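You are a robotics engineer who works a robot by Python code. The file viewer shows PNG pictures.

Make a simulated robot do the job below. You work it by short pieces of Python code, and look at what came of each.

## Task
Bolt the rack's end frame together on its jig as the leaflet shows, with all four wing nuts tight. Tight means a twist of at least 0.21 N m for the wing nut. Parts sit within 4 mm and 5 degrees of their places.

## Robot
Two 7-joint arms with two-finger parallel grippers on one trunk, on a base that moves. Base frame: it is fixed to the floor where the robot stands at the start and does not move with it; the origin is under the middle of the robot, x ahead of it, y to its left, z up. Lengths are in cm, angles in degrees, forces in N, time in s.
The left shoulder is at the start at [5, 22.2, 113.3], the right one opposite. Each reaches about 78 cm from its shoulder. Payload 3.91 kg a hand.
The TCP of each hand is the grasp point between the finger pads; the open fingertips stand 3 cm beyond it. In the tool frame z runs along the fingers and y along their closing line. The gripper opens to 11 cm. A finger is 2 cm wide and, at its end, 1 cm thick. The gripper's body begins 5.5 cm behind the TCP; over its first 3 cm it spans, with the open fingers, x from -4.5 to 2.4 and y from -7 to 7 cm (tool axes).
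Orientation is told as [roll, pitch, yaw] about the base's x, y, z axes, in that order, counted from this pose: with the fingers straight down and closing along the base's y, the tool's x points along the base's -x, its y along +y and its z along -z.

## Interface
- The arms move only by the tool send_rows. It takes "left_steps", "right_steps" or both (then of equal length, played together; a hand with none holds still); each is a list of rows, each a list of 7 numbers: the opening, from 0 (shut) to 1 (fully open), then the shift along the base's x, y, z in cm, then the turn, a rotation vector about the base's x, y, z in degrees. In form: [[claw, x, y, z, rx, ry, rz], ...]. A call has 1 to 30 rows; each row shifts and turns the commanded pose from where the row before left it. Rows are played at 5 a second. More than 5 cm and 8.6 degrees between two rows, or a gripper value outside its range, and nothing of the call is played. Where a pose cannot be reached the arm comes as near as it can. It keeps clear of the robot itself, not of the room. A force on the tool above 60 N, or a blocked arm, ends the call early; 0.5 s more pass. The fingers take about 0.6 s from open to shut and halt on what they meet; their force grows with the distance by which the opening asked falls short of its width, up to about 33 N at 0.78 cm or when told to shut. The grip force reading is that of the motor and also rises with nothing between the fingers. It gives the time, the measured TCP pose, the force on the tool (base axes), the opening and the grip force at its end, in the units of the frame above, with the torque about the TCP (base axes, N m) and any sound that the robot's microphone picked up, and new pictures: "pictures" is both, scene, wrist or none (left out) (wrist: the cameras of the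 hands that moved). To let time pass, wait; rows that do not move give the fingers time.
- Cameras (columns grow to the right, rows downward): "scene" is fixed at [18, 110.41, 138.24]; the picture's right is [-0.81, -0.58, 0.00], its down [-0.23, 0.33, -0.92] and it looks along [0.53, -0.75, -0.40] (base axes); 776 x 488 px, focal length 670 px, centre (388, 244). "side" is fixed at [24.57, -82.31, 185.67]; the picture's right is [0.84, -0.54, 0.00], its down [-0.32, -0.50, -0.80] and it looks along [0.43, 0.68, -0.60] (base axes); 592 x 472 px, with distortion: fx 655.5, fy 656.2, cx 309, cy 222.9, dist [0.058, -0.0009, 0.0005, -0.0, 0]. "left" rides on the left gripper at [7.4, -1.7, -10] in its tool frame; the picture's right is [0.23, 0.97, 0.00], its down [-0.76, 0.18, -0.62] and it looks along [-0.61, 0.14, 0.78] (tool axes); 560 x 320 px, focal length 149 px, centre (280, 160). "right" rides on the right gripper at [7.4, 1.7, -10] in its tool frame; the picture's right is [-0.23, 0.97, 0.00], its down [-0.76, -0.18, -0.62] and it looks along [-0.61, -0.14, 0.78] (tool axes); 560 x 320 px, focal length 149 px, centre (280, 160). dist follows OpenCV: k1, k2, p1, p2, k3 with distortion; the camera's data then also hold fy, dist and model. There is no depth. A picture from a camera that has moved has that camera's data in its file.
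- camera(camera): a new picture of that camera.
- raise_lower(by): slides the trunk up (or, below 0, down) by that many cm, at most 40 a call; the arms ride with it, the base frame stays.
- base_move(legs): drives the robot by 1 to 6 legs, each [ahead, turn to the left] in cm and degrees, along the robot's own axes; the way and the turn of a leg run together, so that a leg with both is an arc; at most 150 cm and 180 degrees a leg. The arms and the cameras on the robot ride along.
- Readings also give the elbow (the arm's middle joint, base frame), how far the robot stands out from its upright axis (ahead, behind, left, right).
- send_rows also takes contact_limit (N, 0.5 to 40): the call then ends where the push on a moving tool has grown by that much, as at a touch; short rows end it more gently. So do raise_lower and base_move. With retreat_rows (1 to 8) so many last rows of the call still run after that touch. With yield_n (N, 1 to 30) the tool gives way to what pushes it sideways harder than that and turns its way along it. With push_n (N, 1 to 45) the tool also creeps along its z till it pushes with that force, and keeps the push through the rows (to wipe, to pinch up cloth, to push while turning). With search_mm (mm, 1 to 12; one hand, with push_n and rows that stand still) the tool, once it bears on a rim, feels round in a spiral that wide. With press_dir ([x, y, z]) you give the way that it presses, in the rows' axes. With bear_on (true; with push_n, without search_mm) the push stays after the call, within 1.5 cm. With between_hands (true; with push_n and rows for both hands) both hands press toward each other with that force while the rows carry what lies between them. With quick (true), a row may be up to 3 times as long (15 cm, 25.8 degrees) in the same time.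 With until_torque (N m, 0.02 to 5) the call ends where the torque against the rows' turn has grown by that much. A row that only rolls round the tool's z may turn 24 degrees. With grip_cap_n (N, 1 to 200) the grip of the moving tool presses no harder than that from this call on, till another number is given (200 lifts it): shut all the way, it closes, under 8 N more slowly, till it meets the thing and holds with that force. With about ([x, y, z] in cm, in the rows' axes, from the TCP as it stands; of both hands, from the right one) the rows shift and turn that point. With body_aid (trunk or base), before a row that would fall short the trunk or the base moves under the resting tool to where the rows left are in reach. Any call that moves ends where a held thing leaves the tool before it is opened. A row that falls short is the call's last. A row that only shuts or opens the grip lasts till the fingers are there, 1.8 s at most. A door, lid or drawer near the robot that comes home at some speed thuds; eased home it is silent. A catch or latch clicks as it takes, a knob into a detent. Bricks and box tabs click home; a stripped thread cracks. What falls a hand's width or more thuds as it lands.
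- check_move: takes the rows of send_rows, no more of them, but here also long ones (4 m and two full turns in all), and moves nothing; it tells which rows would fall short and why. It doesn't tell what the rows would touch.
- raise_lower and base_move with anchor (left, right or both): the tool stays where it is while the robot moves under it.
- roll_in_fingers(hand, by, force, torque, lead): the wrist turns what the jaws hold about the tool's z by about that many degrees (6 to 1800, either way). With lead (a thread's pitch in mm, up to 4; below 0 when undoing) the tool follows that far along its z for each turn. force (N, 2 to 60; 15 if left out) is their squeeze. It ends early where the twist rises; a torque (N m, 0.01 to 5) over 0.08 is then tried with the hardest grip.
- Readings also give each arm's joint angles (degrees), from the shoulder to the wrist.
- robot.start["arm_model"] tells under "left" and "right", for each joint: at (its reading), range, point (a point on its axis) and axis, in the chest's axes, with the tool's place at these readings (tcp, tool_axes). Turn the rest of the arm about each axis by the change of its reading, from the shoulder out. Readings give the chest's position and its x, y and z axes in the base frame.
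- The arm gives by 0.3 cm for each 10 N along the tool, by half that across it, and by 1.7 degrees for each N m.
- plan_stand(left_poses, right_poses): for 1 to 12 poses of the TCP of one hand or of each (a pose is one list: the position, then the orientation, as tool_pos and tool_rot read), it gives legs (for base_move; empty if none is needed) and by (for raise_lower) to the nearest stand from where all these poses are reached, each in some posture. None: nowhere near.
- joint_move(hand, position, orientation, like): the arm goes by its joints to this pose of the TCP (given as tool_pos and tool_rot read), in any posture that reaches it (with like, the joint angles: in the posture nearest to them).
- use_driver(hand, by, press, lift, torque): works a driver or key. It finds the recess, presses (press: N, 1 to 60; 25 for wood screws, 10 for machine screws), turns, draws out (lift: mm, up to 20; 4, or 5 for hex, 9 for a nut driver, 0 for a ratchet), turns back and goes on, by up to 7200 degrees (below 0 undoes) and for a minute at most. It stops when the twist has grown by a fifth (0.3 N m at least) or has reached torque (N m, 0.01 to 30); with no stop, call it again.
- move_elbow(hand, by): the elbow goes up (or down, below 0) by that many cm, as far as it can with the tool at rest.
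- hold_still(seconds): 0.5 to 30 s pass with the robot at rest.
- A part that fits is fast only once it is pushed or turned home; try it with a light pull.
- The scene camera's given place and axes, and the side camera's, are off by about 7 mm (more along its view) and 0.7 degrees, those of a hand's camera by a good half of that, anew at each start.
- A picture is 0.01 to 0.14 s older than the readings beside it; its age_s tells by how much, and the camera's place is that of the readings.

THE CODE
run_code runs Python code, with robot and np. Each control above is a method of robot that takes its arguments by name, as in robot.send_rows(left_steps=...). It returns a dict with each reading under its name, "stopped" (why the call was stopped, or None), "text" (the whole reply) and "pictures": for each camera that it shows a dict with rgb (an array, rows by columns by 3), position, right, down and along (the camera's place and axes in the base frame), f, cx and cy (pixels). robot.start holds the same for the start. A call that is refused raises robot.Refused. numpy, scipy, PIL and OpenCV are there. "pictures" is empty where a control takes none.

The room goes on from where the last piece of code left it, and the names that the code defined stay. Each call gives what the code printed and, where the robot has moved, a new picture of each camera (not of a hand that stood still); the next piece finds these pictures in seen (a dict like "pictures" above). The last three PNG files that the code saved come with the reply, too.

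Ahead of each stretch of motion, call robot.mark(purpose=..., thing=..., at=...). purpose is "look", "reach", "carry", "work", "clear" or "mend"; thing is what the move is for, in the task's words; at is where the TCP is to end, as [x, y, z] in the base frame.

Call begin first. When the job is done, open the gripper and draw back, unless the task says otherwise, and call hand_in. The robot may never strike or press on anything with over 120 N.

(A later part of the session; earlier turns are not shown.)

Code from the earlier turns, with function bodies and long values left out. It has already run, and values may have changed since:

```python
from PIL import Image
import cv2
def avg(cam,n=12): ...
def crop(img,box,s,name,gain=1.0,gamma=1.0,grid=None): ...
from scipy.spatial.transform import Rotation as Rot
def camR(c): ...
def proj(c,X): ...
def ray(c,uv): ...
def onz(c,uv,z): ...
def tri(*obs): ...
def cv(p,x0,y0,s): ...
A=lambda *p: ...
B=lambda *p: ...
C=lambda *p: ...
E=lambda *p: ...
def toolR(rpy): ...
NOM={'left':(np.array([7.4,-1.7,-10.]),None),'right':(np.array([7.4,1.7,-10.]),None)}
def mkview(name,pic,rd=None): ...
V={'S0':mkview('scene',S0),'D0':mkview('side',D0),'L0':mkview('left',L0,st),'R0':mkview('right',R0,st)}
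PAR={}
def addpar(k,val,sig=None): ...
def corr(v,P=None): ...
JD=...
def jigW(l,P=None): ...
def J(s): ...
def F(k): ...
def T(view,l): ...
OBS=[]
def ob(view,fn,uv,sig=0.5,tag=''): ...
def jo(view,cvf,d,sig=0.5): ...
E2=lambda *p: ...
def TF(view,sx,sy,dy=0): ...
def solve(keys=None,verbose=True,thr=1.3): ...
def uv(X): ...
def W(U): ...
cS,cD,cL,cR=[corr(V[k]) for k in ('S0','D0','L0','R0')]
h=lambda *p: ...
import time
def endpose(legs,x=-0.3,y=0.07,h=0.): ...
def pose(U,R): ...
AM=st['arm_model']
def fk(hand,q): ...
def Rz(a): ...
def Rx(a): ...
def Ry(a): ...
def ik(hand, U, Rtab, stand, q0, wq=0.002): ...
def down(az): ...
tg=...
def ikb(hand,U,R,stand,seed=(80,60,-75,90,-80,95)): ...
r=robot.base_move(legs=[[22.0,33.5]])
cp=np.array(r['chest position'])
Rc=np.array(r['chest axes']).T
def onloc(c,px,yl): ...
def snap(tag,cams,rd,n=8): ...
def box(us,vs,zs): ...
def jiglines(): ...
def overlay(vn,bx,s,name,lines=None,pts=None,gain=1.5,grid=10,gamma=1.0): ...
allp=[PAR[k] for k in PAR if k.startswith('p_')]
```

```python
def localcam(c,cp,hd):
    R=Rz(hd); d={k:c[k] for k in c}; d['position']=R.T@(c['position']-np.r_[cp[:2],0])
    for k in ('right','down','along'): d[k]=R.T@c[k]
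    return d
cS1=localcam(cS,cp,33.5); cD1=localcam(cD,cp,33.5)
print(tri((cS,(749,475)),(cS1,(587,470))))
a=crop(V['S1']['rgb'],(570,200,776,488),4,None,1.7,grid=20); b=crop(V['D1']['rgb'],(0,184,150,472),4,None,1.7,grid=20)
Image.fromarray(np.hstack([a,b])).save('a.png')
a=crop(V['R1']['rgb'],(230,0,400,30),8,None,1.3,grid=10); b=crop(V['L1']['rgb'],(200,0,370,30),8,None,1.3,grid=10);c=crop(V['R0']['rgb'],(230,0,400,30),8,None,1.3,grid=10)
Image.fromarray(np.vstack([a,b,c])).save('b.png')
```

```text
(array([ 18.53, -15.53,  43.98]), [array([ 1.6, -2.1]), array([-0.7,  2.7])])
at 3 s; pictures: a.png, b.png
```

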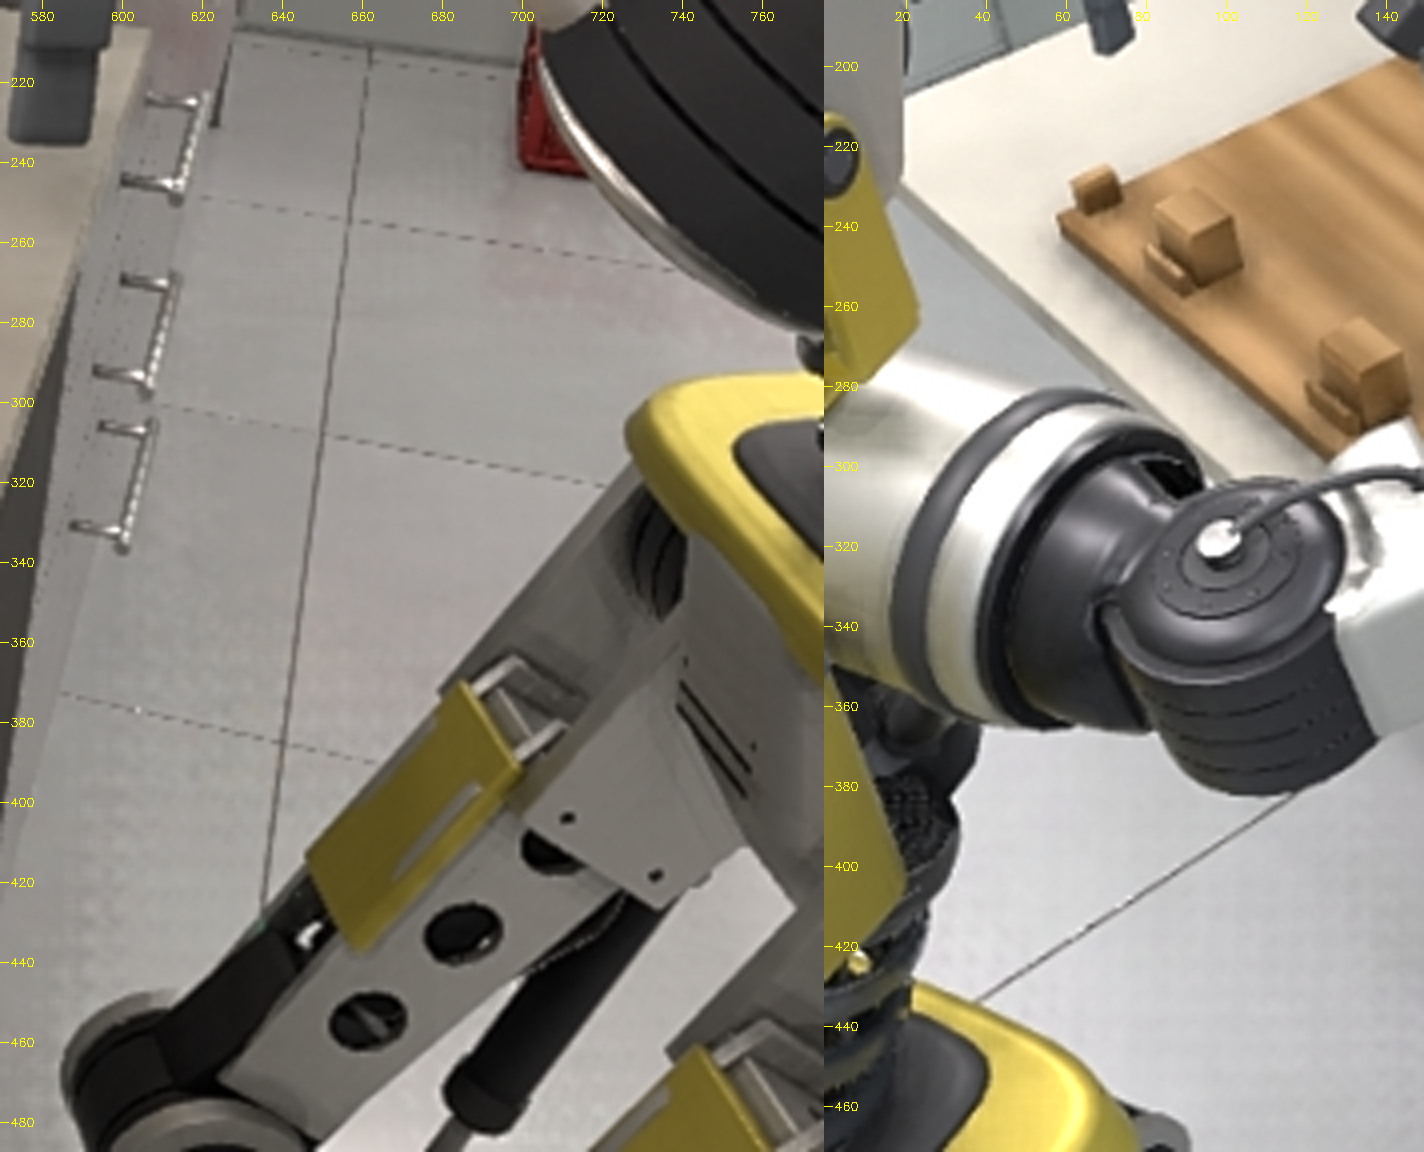

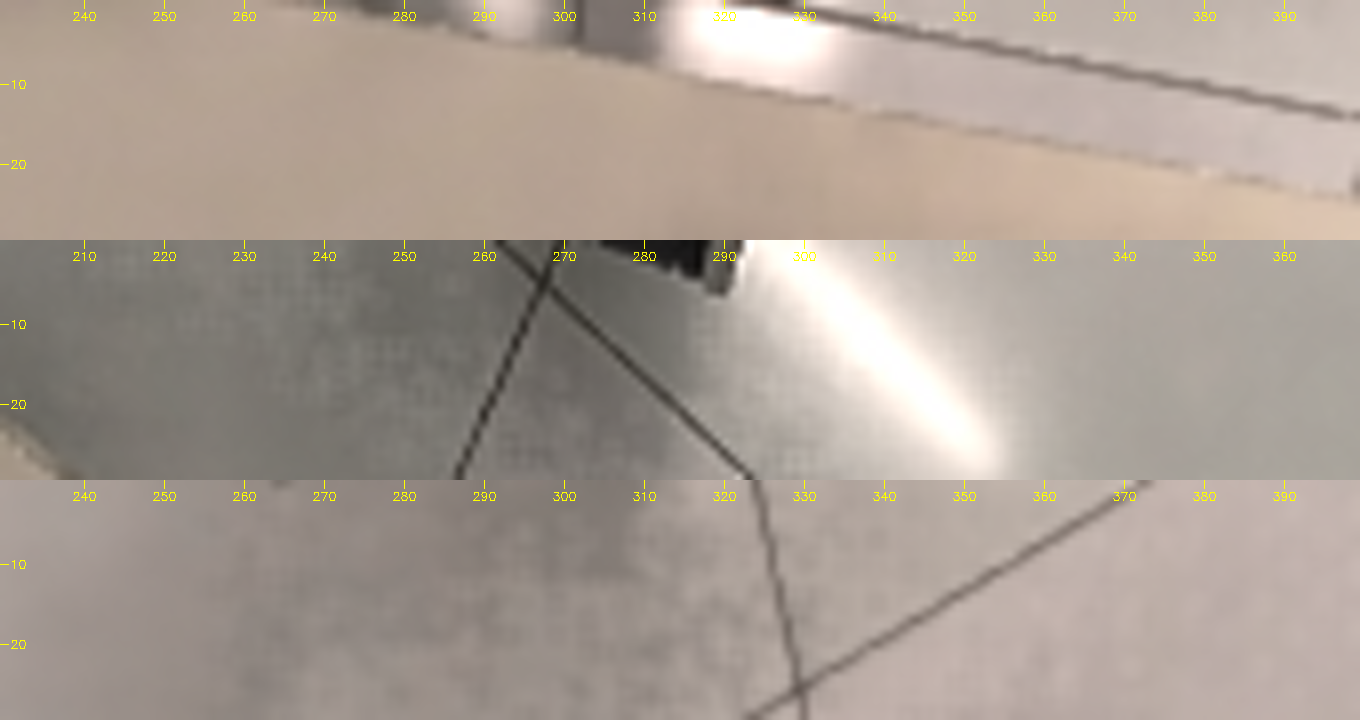

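```python
r=robot.base_move(legs=[[10.85,16.5]]); print(r['text']); last=r
print(uv(r['chest position']))
snap('2',['left','right','scene','side'],r)
overlay('R2',(230,0,520,175),6,'a.png',jiglines(),allp,gain=1.2)
overlay('R2',(0,20,260,210),6,'b.png',None,allp,gain=1.2)
overlay('L2',(0,0,330,195),5,'c.png',jiglines(),allp)
```

```text
t: 4.0
left_tool_pos: [38.87, 52.45, 113.85]
left_tool_rot: [-0.1, -0.1, 50.3]
left_wrist_force: [-0.8, 0.3, -0.4]
left_moment: [-0.01, 0.0, -0.01]
left_grip_width: 11.0
left_grip_force: 0.1
left_joint angles: [105.8, 43.4, -70.1, 108.6, -67.5, 114.4, -107.7]
left_elbow: [14.11, 60.58, 120.12]
right_tool_pos: [64.14, 33.1, 111.7]
right_tool_rot: [0.0, 0.0, 50.3]
right_wrist_force: [0.3, 0.2, -0.3]
right_moment: [0.0, -0.03, -0.01]
right_grip_width: 11.0
right_grip_force: 0.1
right_joint angles: [98.9, 37.7, -66.1, 107.6, -73.1, 115.2, -104.8]
right_elbow: [77.4, 11.14, 117.92]
trunk travel left (down, up): [-37.5, 10.7]
robot x, y, heading: [28.84, 13.21, 50.3]
stands out: [42.1, 29.3, 48.1, 45.8]
chest position: [28.67, 13.5, 113.19]
chest axes: [[0.639, 0.7692, 0.0006], [-0.7692, 0.639, 0.0003], [-0.0001, -0.0007, 1.0]]
[ 30.95   6.81 113.19]
at 4 s; pictures: scene, right, left, side, a.png, b.png, c.png
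```

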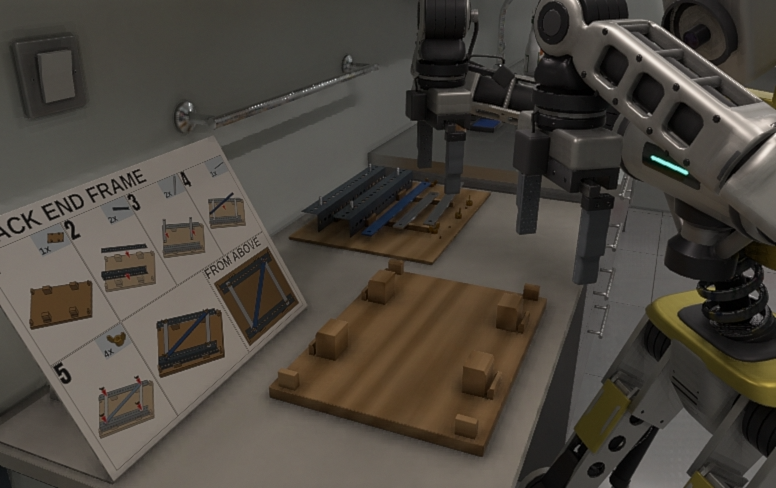

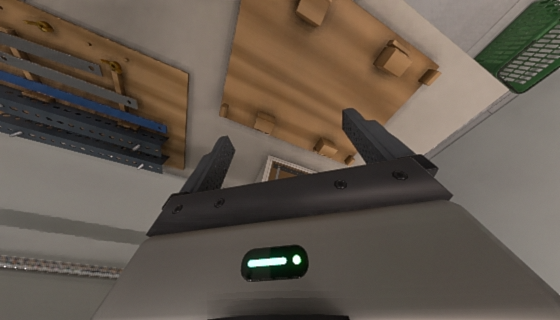

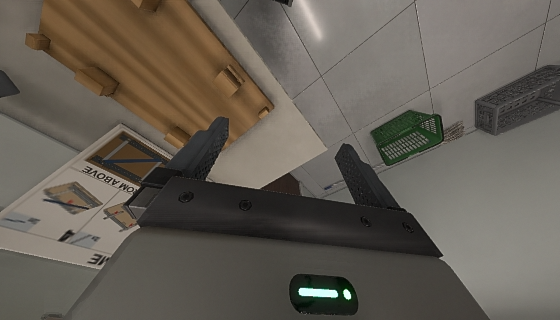

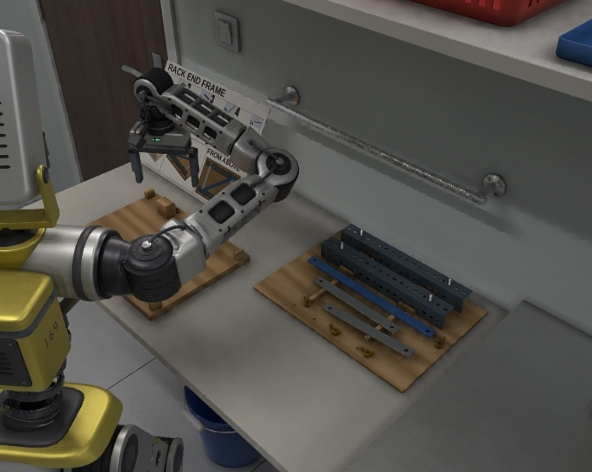

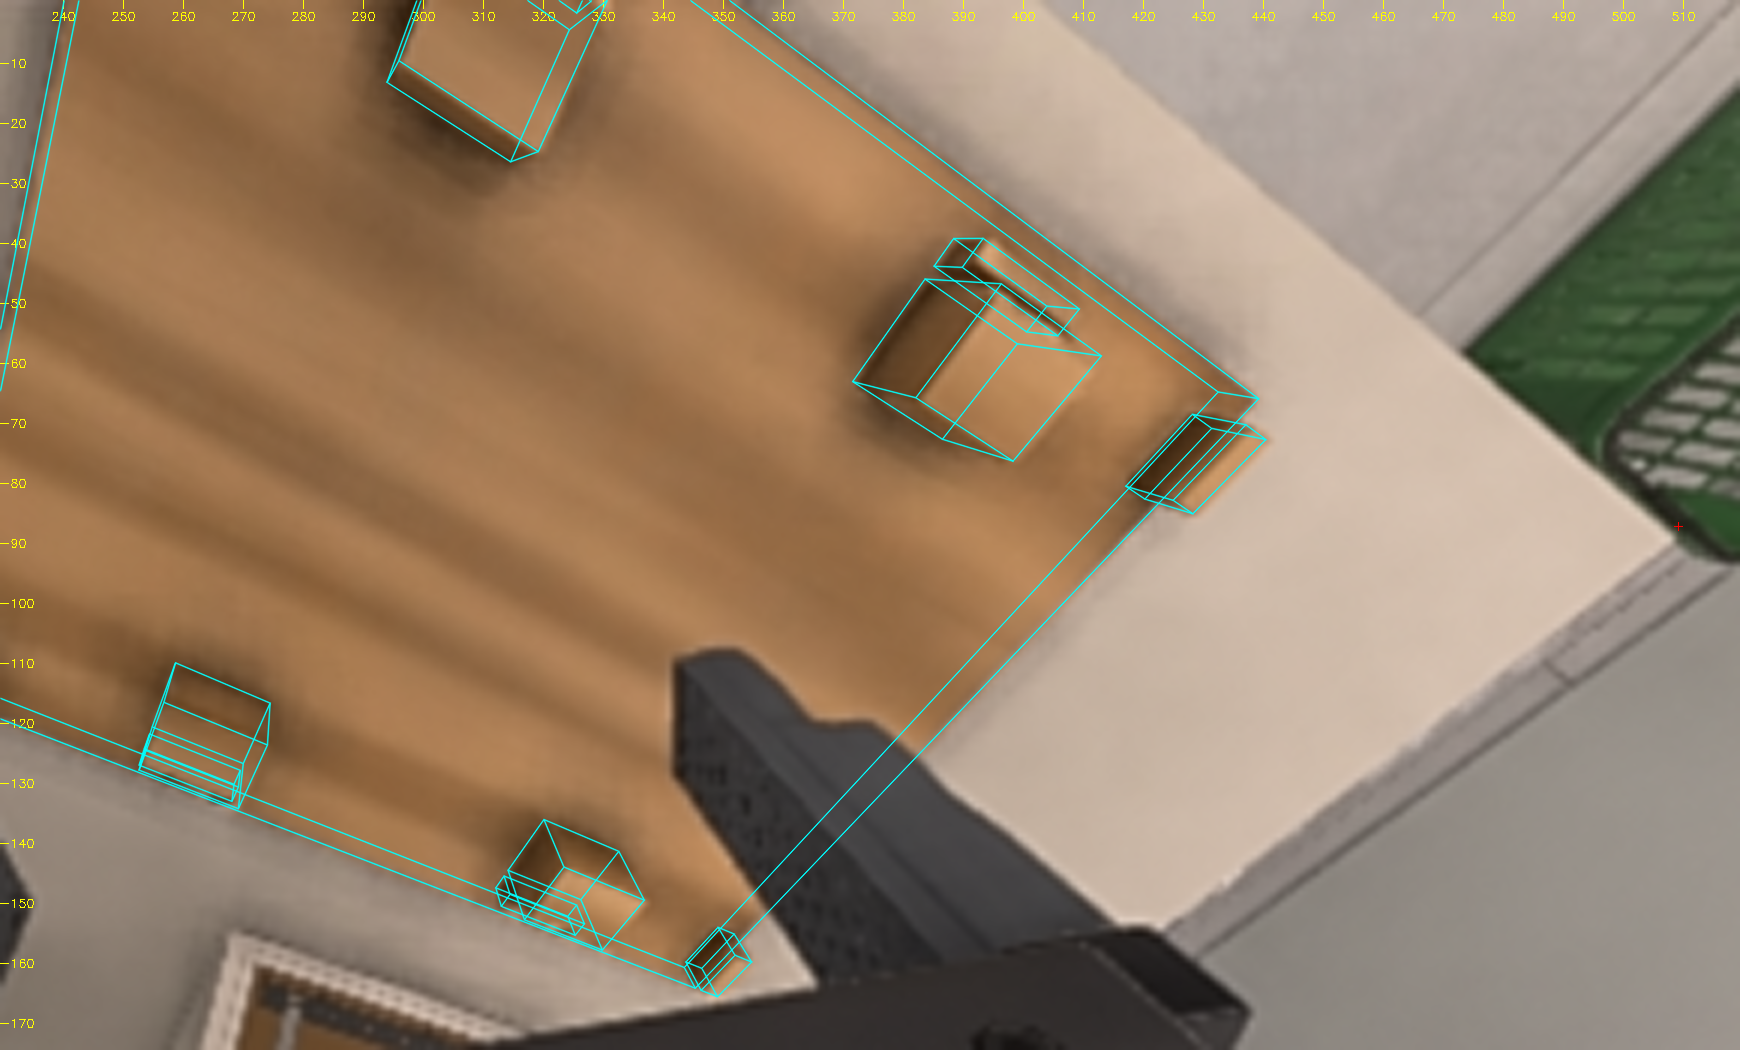

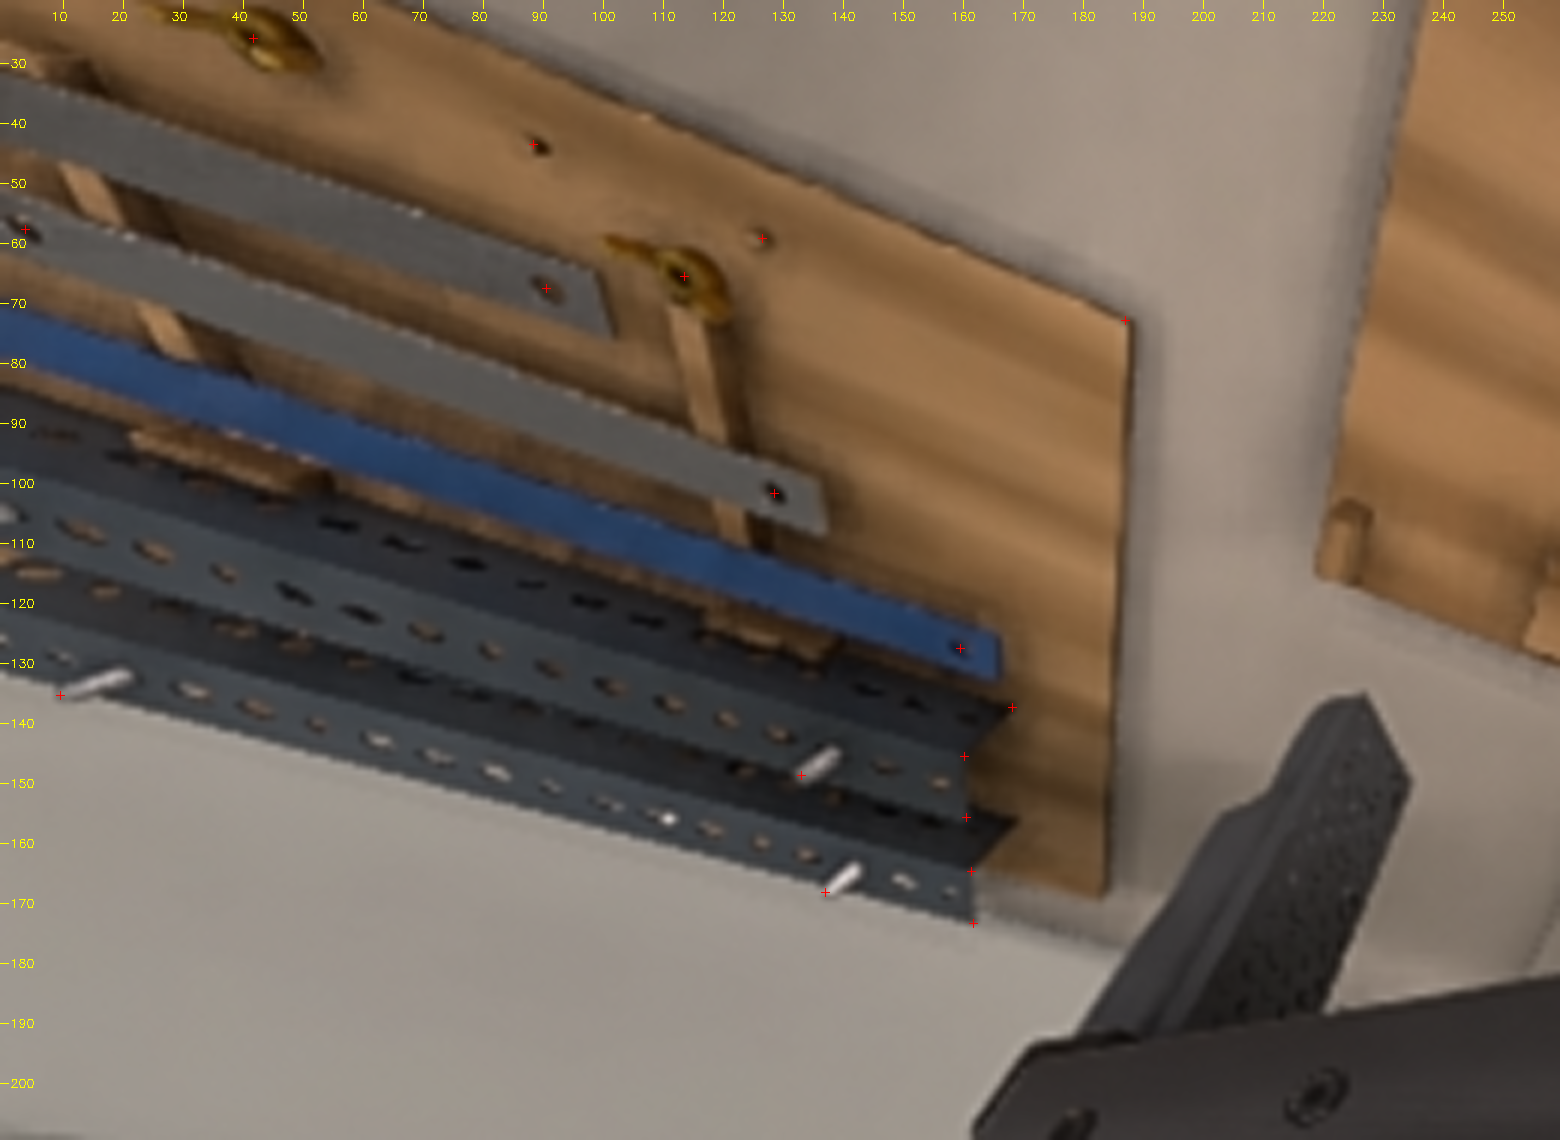

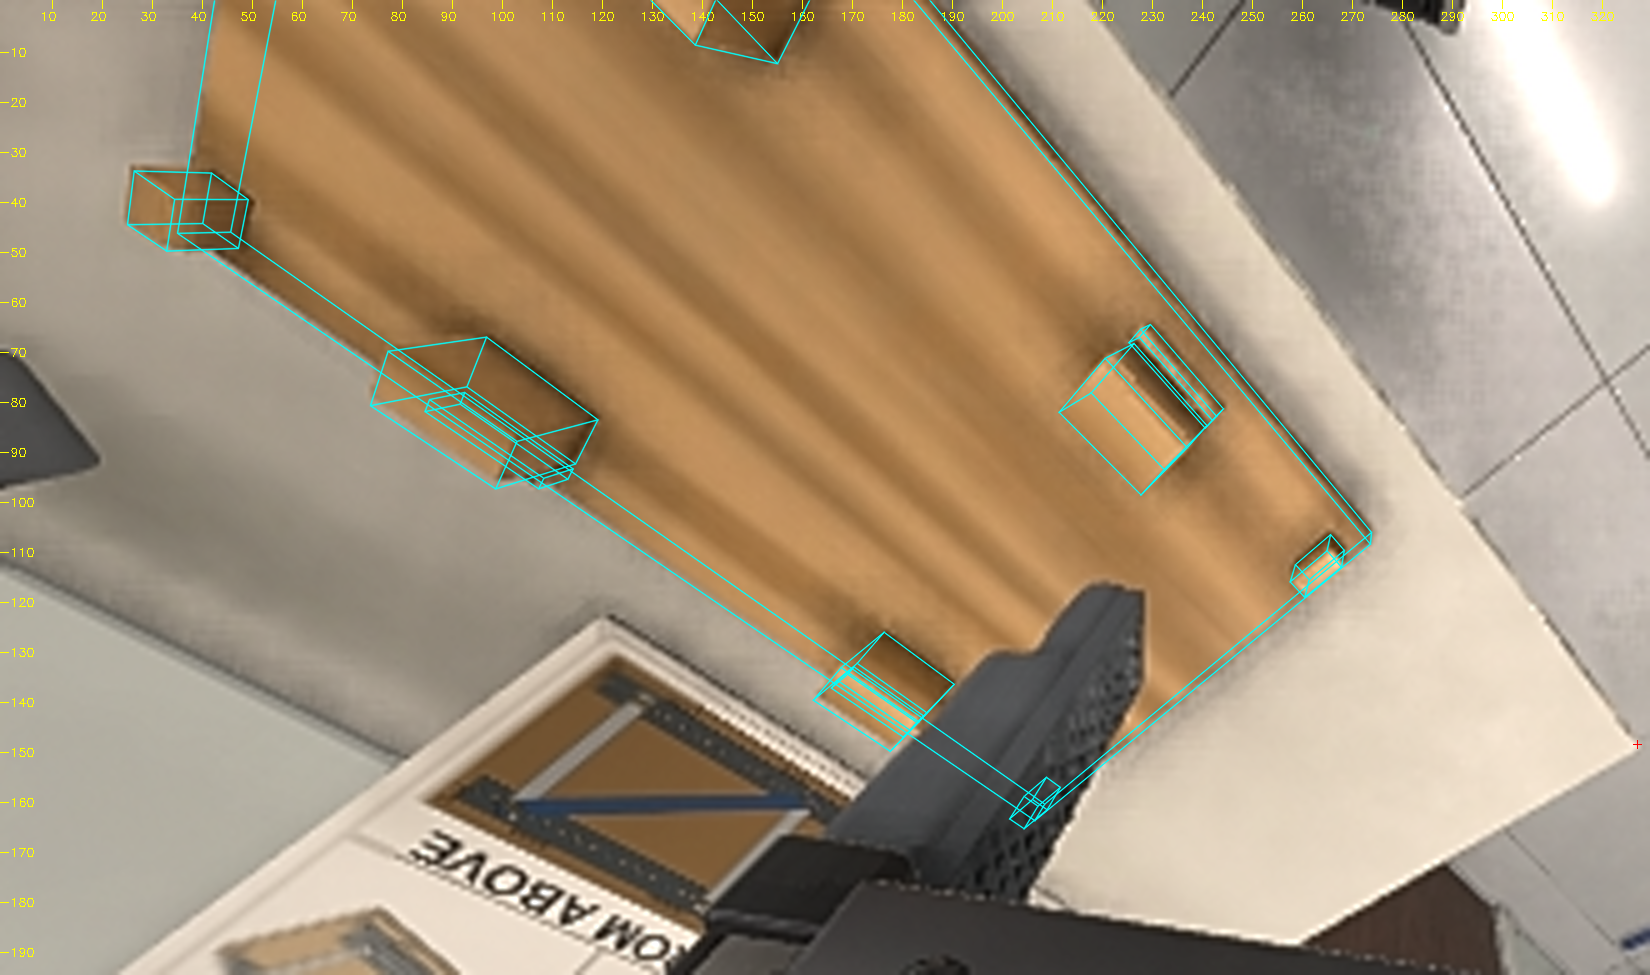

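```python
MR={h_:Rot.from_matrix([camR(V[k])@V[k]['tR'] for k in V if V[k]['name']==h_]).mean().as_matrix() for h_ in ('left','right')}
def fuse(v):
    h_=v['name']; m=NOM[h_][0]
    R=Rot.from_matrix([v['tR'],camR(v).T@MR[h_]]).mean().as_matrix()
    p=0.5*(v['tp']+v['position']-R@m)
    v['raw']=(v['tp'].copy(),v['position'].copy())
    setpose(v,p,R)
def setpose(v,p,R):
    h_=v['name']; v['tp']=np.array(p); v['tR']=R; v['position']=p+R@NOM[h_][0]; v['right'],v['down'],v['along']=MR[h_]@R.T
for k in V:
    if V[k]['name'] in NOM: fuse(V[k])
def corr(v,P=None):
    P=PAR if P is None else P
    d=P[v['name']]; R=camR(v); c={k:v[k] for k in ('f','cx','cy','fy','dist') if k in v}
    c['cx']=c['cx']-0.5; c['cy']=c['cy']-0.5
    pos=v['position']+R.T@d[:3]; R2=Rot.from_rotvec(np.radians(d[3:])).as_matrix()@R
    if 'shift' in v:
        s=P[v['shift']]; Q=Rot.from_rotvec(np.radians(s[3:])).as_matrix(); pos=v['tp']+s[:3]+Q@(pos-v['tp']); R2=R2@Q.T
    c['position']=pos; c['right'],c['down'],c['along']=R2; c['rgb']=v['rgb']; return c
def toolof(vn,P=None):
    P=PAR if P is None else P; v=V[vn]
    if 'shift' not in v: return v['tp'],v['tR']
    s=P[v['shift']]; return v['tp']+s[:3],Rot.from_rotvec(np.radians(s[3:])).as_matrix()@v['tR']
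def useview(vn):
    V[vn]['shift']='s_'+vn; addpar('s_'+vn,np.zeros(6),[.07,.07,.07,.06,.06,.06])
for k in ('L0','R0','L1','R1','L2','R2'): useview(k)
def TF(view,sx,sy,dy=0):
    def f(P):
        p,R=toolof(view,P); return p+R@(P['fing']*np.array([sx,sy,1])+np.array([0,sy*dy,0]))
    return f
OBS[:]=[o for o in OBS if not o[4].startswith('fing')]
for view,d in {'L0':{(-1,-1):(228.5,135),(1,-1):(228,117.5),(-1,1):(334,158),(1,1):(342.5,142.5)},'R0':{(-1,-1):(235,150.5),(1,-1):(226,135.5),(-1,1):(341.5,128.5),(1,1):(341.5,109.3)}}.items():
    for (sx,sy),q in d.items(): ob(view,TF(view,sx,sy),q,0.7,'fing')
ob('S0',TF('L0',-1,1,0.9),(651.3,183.6),1.0,'fingS');ob('S0',TF('L0',1,1,0.9),(667.8,186),1.0,'fingS')
def po(view,c,d,sig=0.4):
    for k,p in d.items(): ob(view,F(k),cv(p,*c),sig,k)
po('R1',(95,110,8),dict(m2=(891,231),m3=(519,196),g2L=(894,343),g2R=(263,324),g1R=(522,411),g1L=(1078,466),blueR=(399,481),blueL=(1238,552),trayNL=(1392,222),studNR=(482,668)))
po('R2',(0,20,6),dict(m1=(763,239),m2=(539,146),g2L=(546,290),g1L=(775,493),blueL=(959,648),g1R=(22,230),trayNL=(1129,319),studNL=(803,776),studFL=(829,889),studFR=(66,692),uN_L_bot=(1012,709)))
po('L1',(0,20,5),dict(m1=(295,329),m2=(104,242),g2L=(107,329),g1L=(296,491),blueL=(458,607),studNL=(304,689),studFL=(330,768),trayNL=(593,423)))
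crop(V['R1']['rgb'],(285,30,515,175),7,'a.png',1.1,grid=10)
crop(V['R2']['rgb'],(210,0,450,175),7,'b.png',1.4,grid=10)
crop(V['L2']['rgb'],(10,0,290,175),6,'c.png',1.3,grid=10)
```

```text
at 4 s; pictures: a.png, b.png, c.png
```

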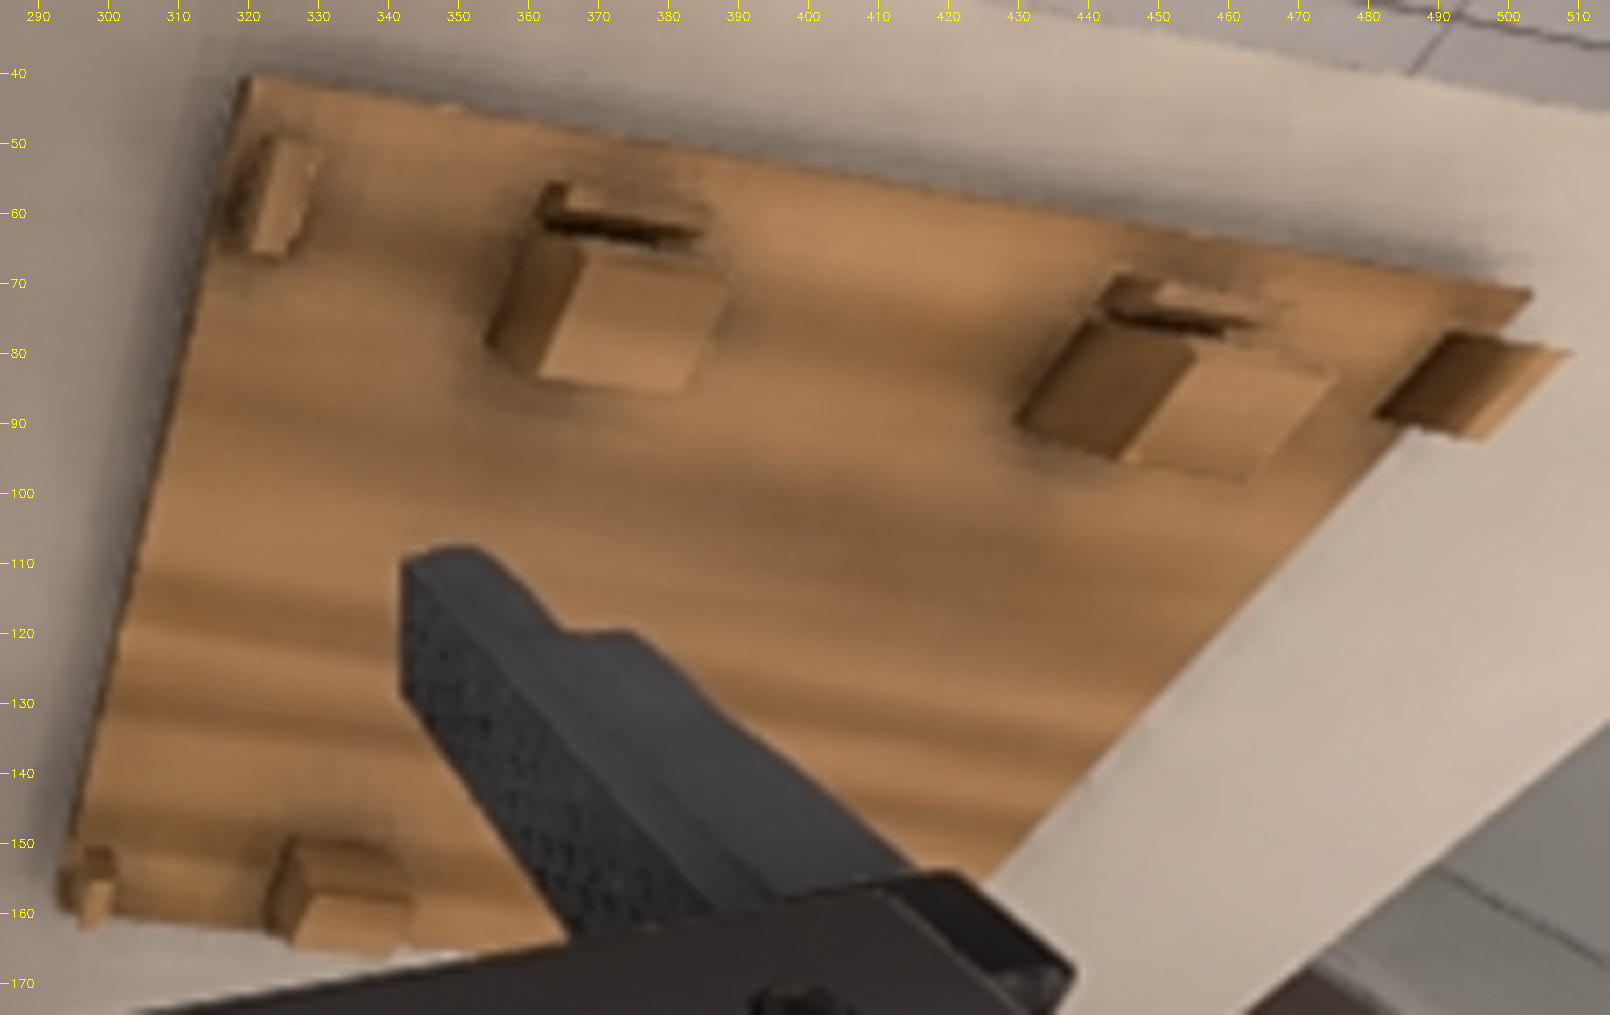

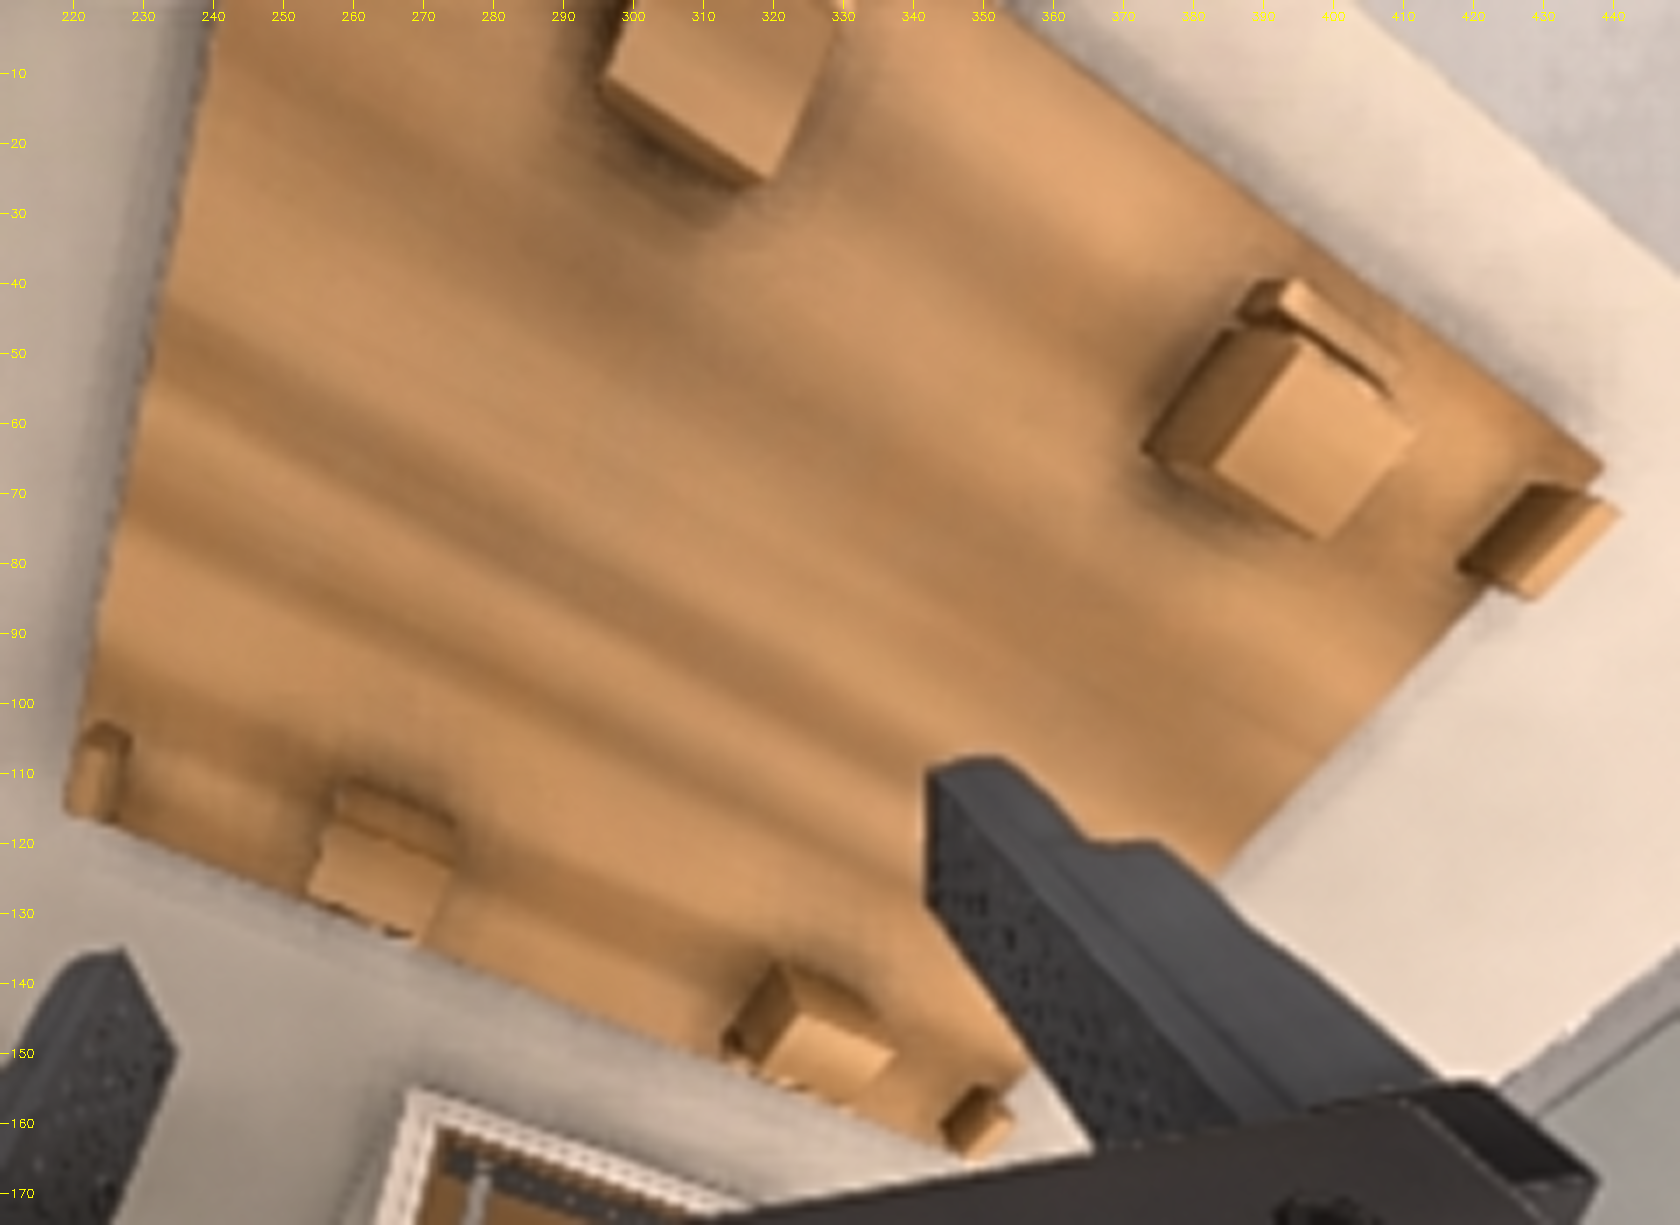

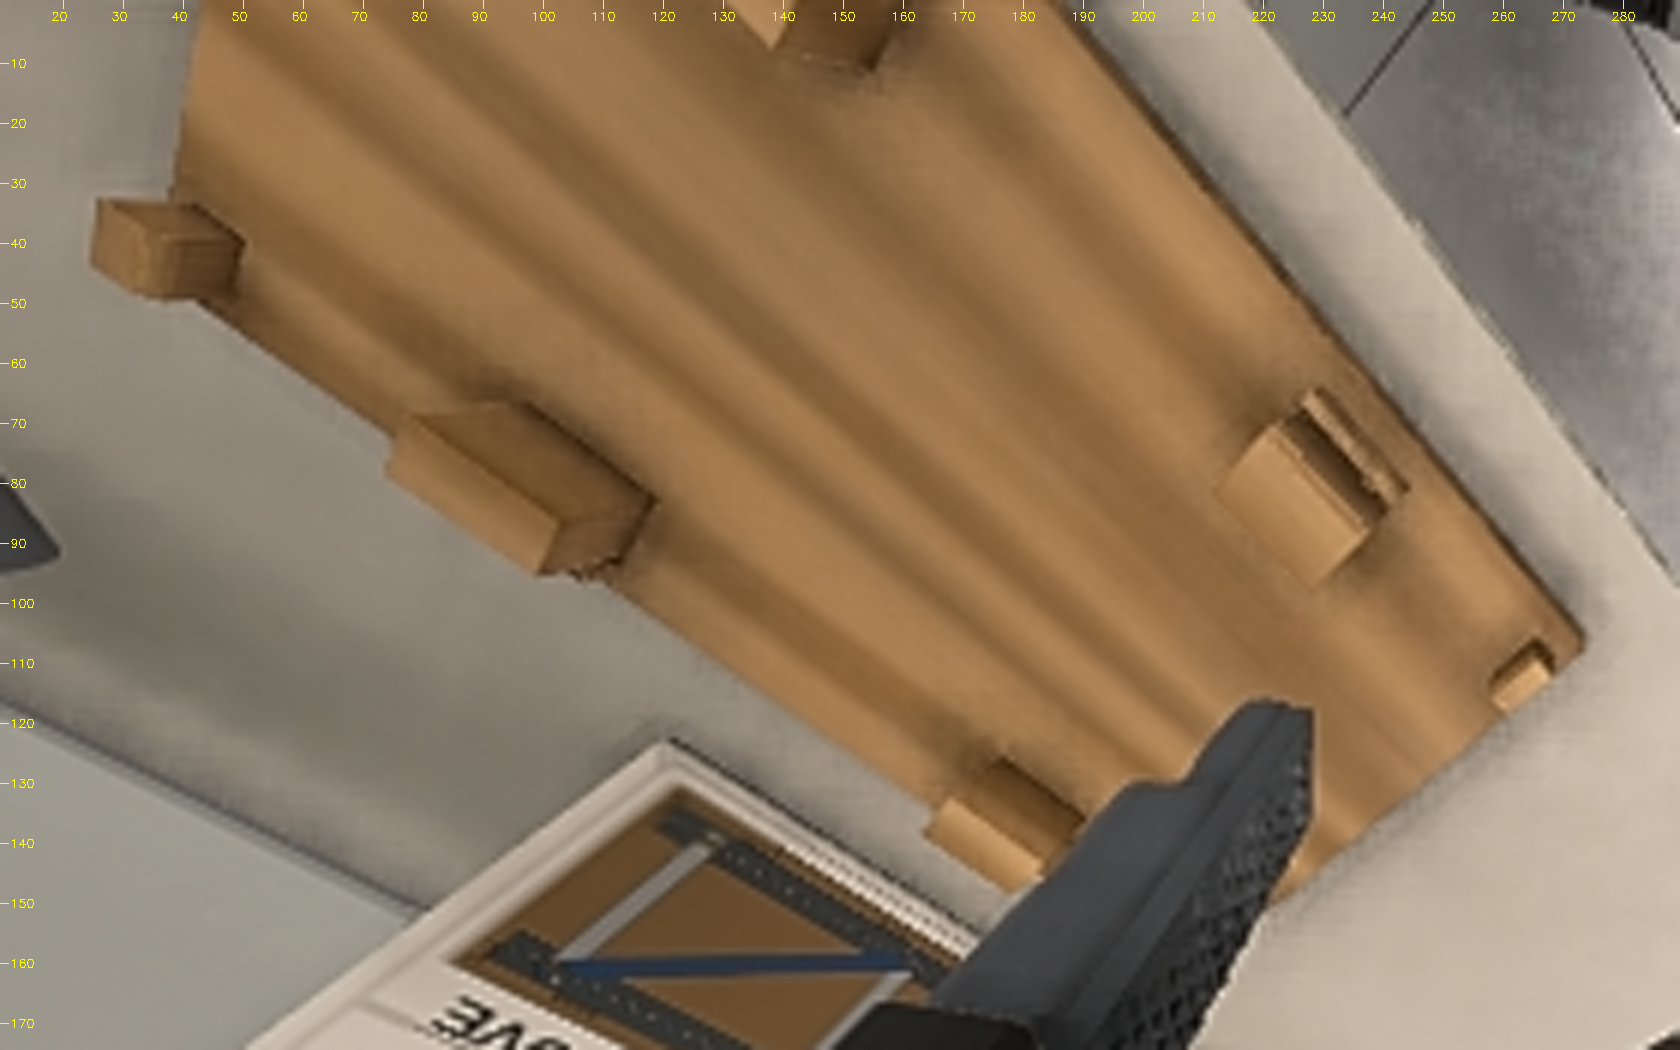

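```python
jo('R1',lambda *p:cv(p,285,30,7),{'-a -b 0':(253,75),'-a b 0':(1535,290),'-ui -v2 hb':(537,376),'-ui -v1 hb':(681,395),'-ui -v2 0':(485,345),'-ui v1 0':(1015,423),'-ui v1 hb':(1119,460),'-ui v2 hb':(1243,479),'-l2 -v2 0':(548,183),'-l2 v1 0':(1119,274),'-su1 sv1 0':(1373,417),'-su2 sv2 hs':(1576,352),'-su1 sv2 hs':(1485,442),'ui -v2 hb':(314,894),'ui -v1 hb':(413,903),'-su1 -sv2 hs':(250,252)})
jo('R2',lambda *p:cv(p,210,0,7),{'-a b 0':(1605,466),'-ui v1 0':(1142,449),'-ui v1 hb':(1213,466),'-ui v2 hb':(1323,541),'-ui -v2 hb':(607,73),'-ui -v1 hb':(768,180),'-su1 sv1 0':(1458,568),'-su2 sv2 hs':(1621,513),'-su1 sv2 hs':(1531,602),'ui v1 0':(780,960),'ui v1 hb':(802,1014),'ui v2 hb':(895,1052),'ui -v2 hb':(330,822),'ui -v1 hb':(453,871),'-l2 v1 hl':(1297,279)})
jo('L2',lambda *p:cv(p,10,0,6),{'-a b 0':(1586,648),'ui -v1 0':(657,500),'ui -v1 hb':(558,524),'ui -v2 hb':(408,416),'ui v1 0':(1003,757),'ui v1 hb':(953,799),'-ui v1 hb':(1213,489),'-ui v2 hb':(1313,589),'su1 -sv2 hs':(98,199),'su1 -sv1 0':(246,241),'-ui -v1 hb':(772,50)})
t0=time.time();SD=solve();print(time.time()-t0)
for k in PAR: print(k,uv(PAR[k]) if k.startswith('p_') else PAR[k],SD[k])
print(uv(PAR['jig'][:3]))
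```

```text
rms 0.3029220488390376
 big S0 -a b 0 [-0.49 -1.32]
 big L0 fing [-0.65  1.32]
5.110156297683716
scene [ 0.17  0.4  -0.39 -0.15 -0.17  0.4 ] [0.17 0.18 0.24 0.07 0.1  0.07]
side [ 0.03  0.05  0.61 -0.35 -0.51  0.  ] [0.35 0.37 0.39 0.14 0.14 0.1 ]
left [-0.67 -0.15  0.22  0.08  0.    0.11] [0.05 0.1  0.14 0.13 0.1  0.09]
right [-0.3   0.47  0.12  0.41  0.15 -0.31] [0.04 0.1  0.14 0.14 0.09 0.08]
jig [60.77 40.65 87.86 12.67] [0.08 0.07 0.17 0.1 ]
Ja [13.87] [0.04]
Jb [18.9] [0.05]
Jt [1.67] [0.06]
Jui [8.81] [0.03]
Juo [11.7] [0.05]
Jv1 [6.51] [0.02]
Jv2 [10.45] [0.03]
Jhb [3.8] [0.03]
Jl1 [12.04] [0.06]
Jl2 [12.77] [0.04]
Jhl [1.5] [0.04]
Jsu1 [10.37] [0.04]
Jsu2 [12.71] [0.04]
Jsv1 [17.33] [0.06]
Jsv2 [18.38] [0.05]
Jhs [2.15] [0.03]
p_studFL [103.16  -8.79  92.56] [0.2  0.13 0.19]
p_studFR [103.24 -33.46  92.55] [0.23 0.17 0.19]
p_studNL [96.29 -8.82 92.59] [0.18 0.12 0.19]
p_studNR [ 96.33 -33.48  92.6 ] [0.21 0.16 0.19]
p_blueL [90.97 -5.32 88.36] [0.16 0.11 0.19]
p_blueR [ 91.   -37.1   88.35] [0.2  0.17 0.19]
p_g1L [ 86.82 -11.25  88.34] [0.16 0.11 0.19]
p_g1R [ 86.85 -31.19  88.33] [0.18 0.15 0.19]
p_g2L [ 82.78 -17.78  87.31] [0.16 0.12 0.19]
p_g2R [ 83.12 -37.56  89.14] [0.19 0.16 0.2 ]
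p_trayNL [76.16 -0.37 86.56] [0.12 0.09 0.19]
p_trayNR [ 76.4  -42.08  86.58] [0.18 0.18 0.19]
p_m1 [ 78.4  -11.26  86.87] [0.14 0.11 0.19]
p_m2 [ 78.42 -17.24  86.86] [0.14 0.12 0.19]
p_m3 [ 78.51 -29.2   86.88] [0.16 0.14 0.19]
p_n1 [ 80.37 -13.28  87.56] [0.16 0.15 0.2 ]
p_n2 [ 78.42 -23.26  87.5 ] [0.16 0.15 0.2 ]
p_n3 [ 78.57 -31.69  87.59] [0.17 0.16 0.21]
p_n4 [ 90.36 -40.43  87.54] [0.22 0.18 0.22]
p_uN_L_corner [94.52 -3.99 90.7 ] [0.18 0.15 0.2 ]
p_uN_L_edge [97.99 -4.01 90.78] [0.19 0.15 0.2 ]
p_uN_L_bot [94.43 -4.16 86.98] [0.18 0.13 0.2 ]
p_uN_R_corner [ 94.54 -38.32  90.87] [0.22 0.18 0.21]
p_uF_L_corner [101.47  -4.02  90.73] [0.2  0.16 0.2 ]
p_uF_L_edge [105.09  -4.04  90.78] [0.21 0.16 0.2 ]
p_uF_R_corner [101.53 -38.25  90.86] [0.24 0.19 0.22]
fing [0.97 5.59 2.96] [0.03 0.04 0.13]
p_tNL [50.32 65.05 86.19] [0.15 0.29 0.19]
p_tNR [ 50.23 -44.46  86.18] [0.25 0.28 0.19]
s_L0 [-0.04  0.02 -0.02 -0.    0.01  0.01] [0.06 0.06 0.06 0.06 0.06 0.06]
s_R0 [ 0.04 -0.02 -0.01 -0.01 -0.02 -0.01] [0.06 0.06 0.06 0.05 0.06 0.05]
s_L1 [-0.01 -0.03 -0.02  0.01  0.   -0.02] [0.06 0.06 0.06 0.06 0.06 0.06]
s_R1 [-0.03  0.01  0.04  0.05  0.03 -0.02] [0.05 0.05 0.05 0.06 0.06 0.05]
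s_L2 [ 0.02  0.02 -0.01  0.   -0.    0.  ] [0.06 0.06 0.06 0.06 0.06 0.05]
s_R2 [ 0.01  0.    0.03 -0.04 -0.03  0.02] [0.05 0.05 0.05 0.06 0.06 0.05]
[68.26 26.18 87.86]
at 4 s; pictures: none, as the robot has not moved
```

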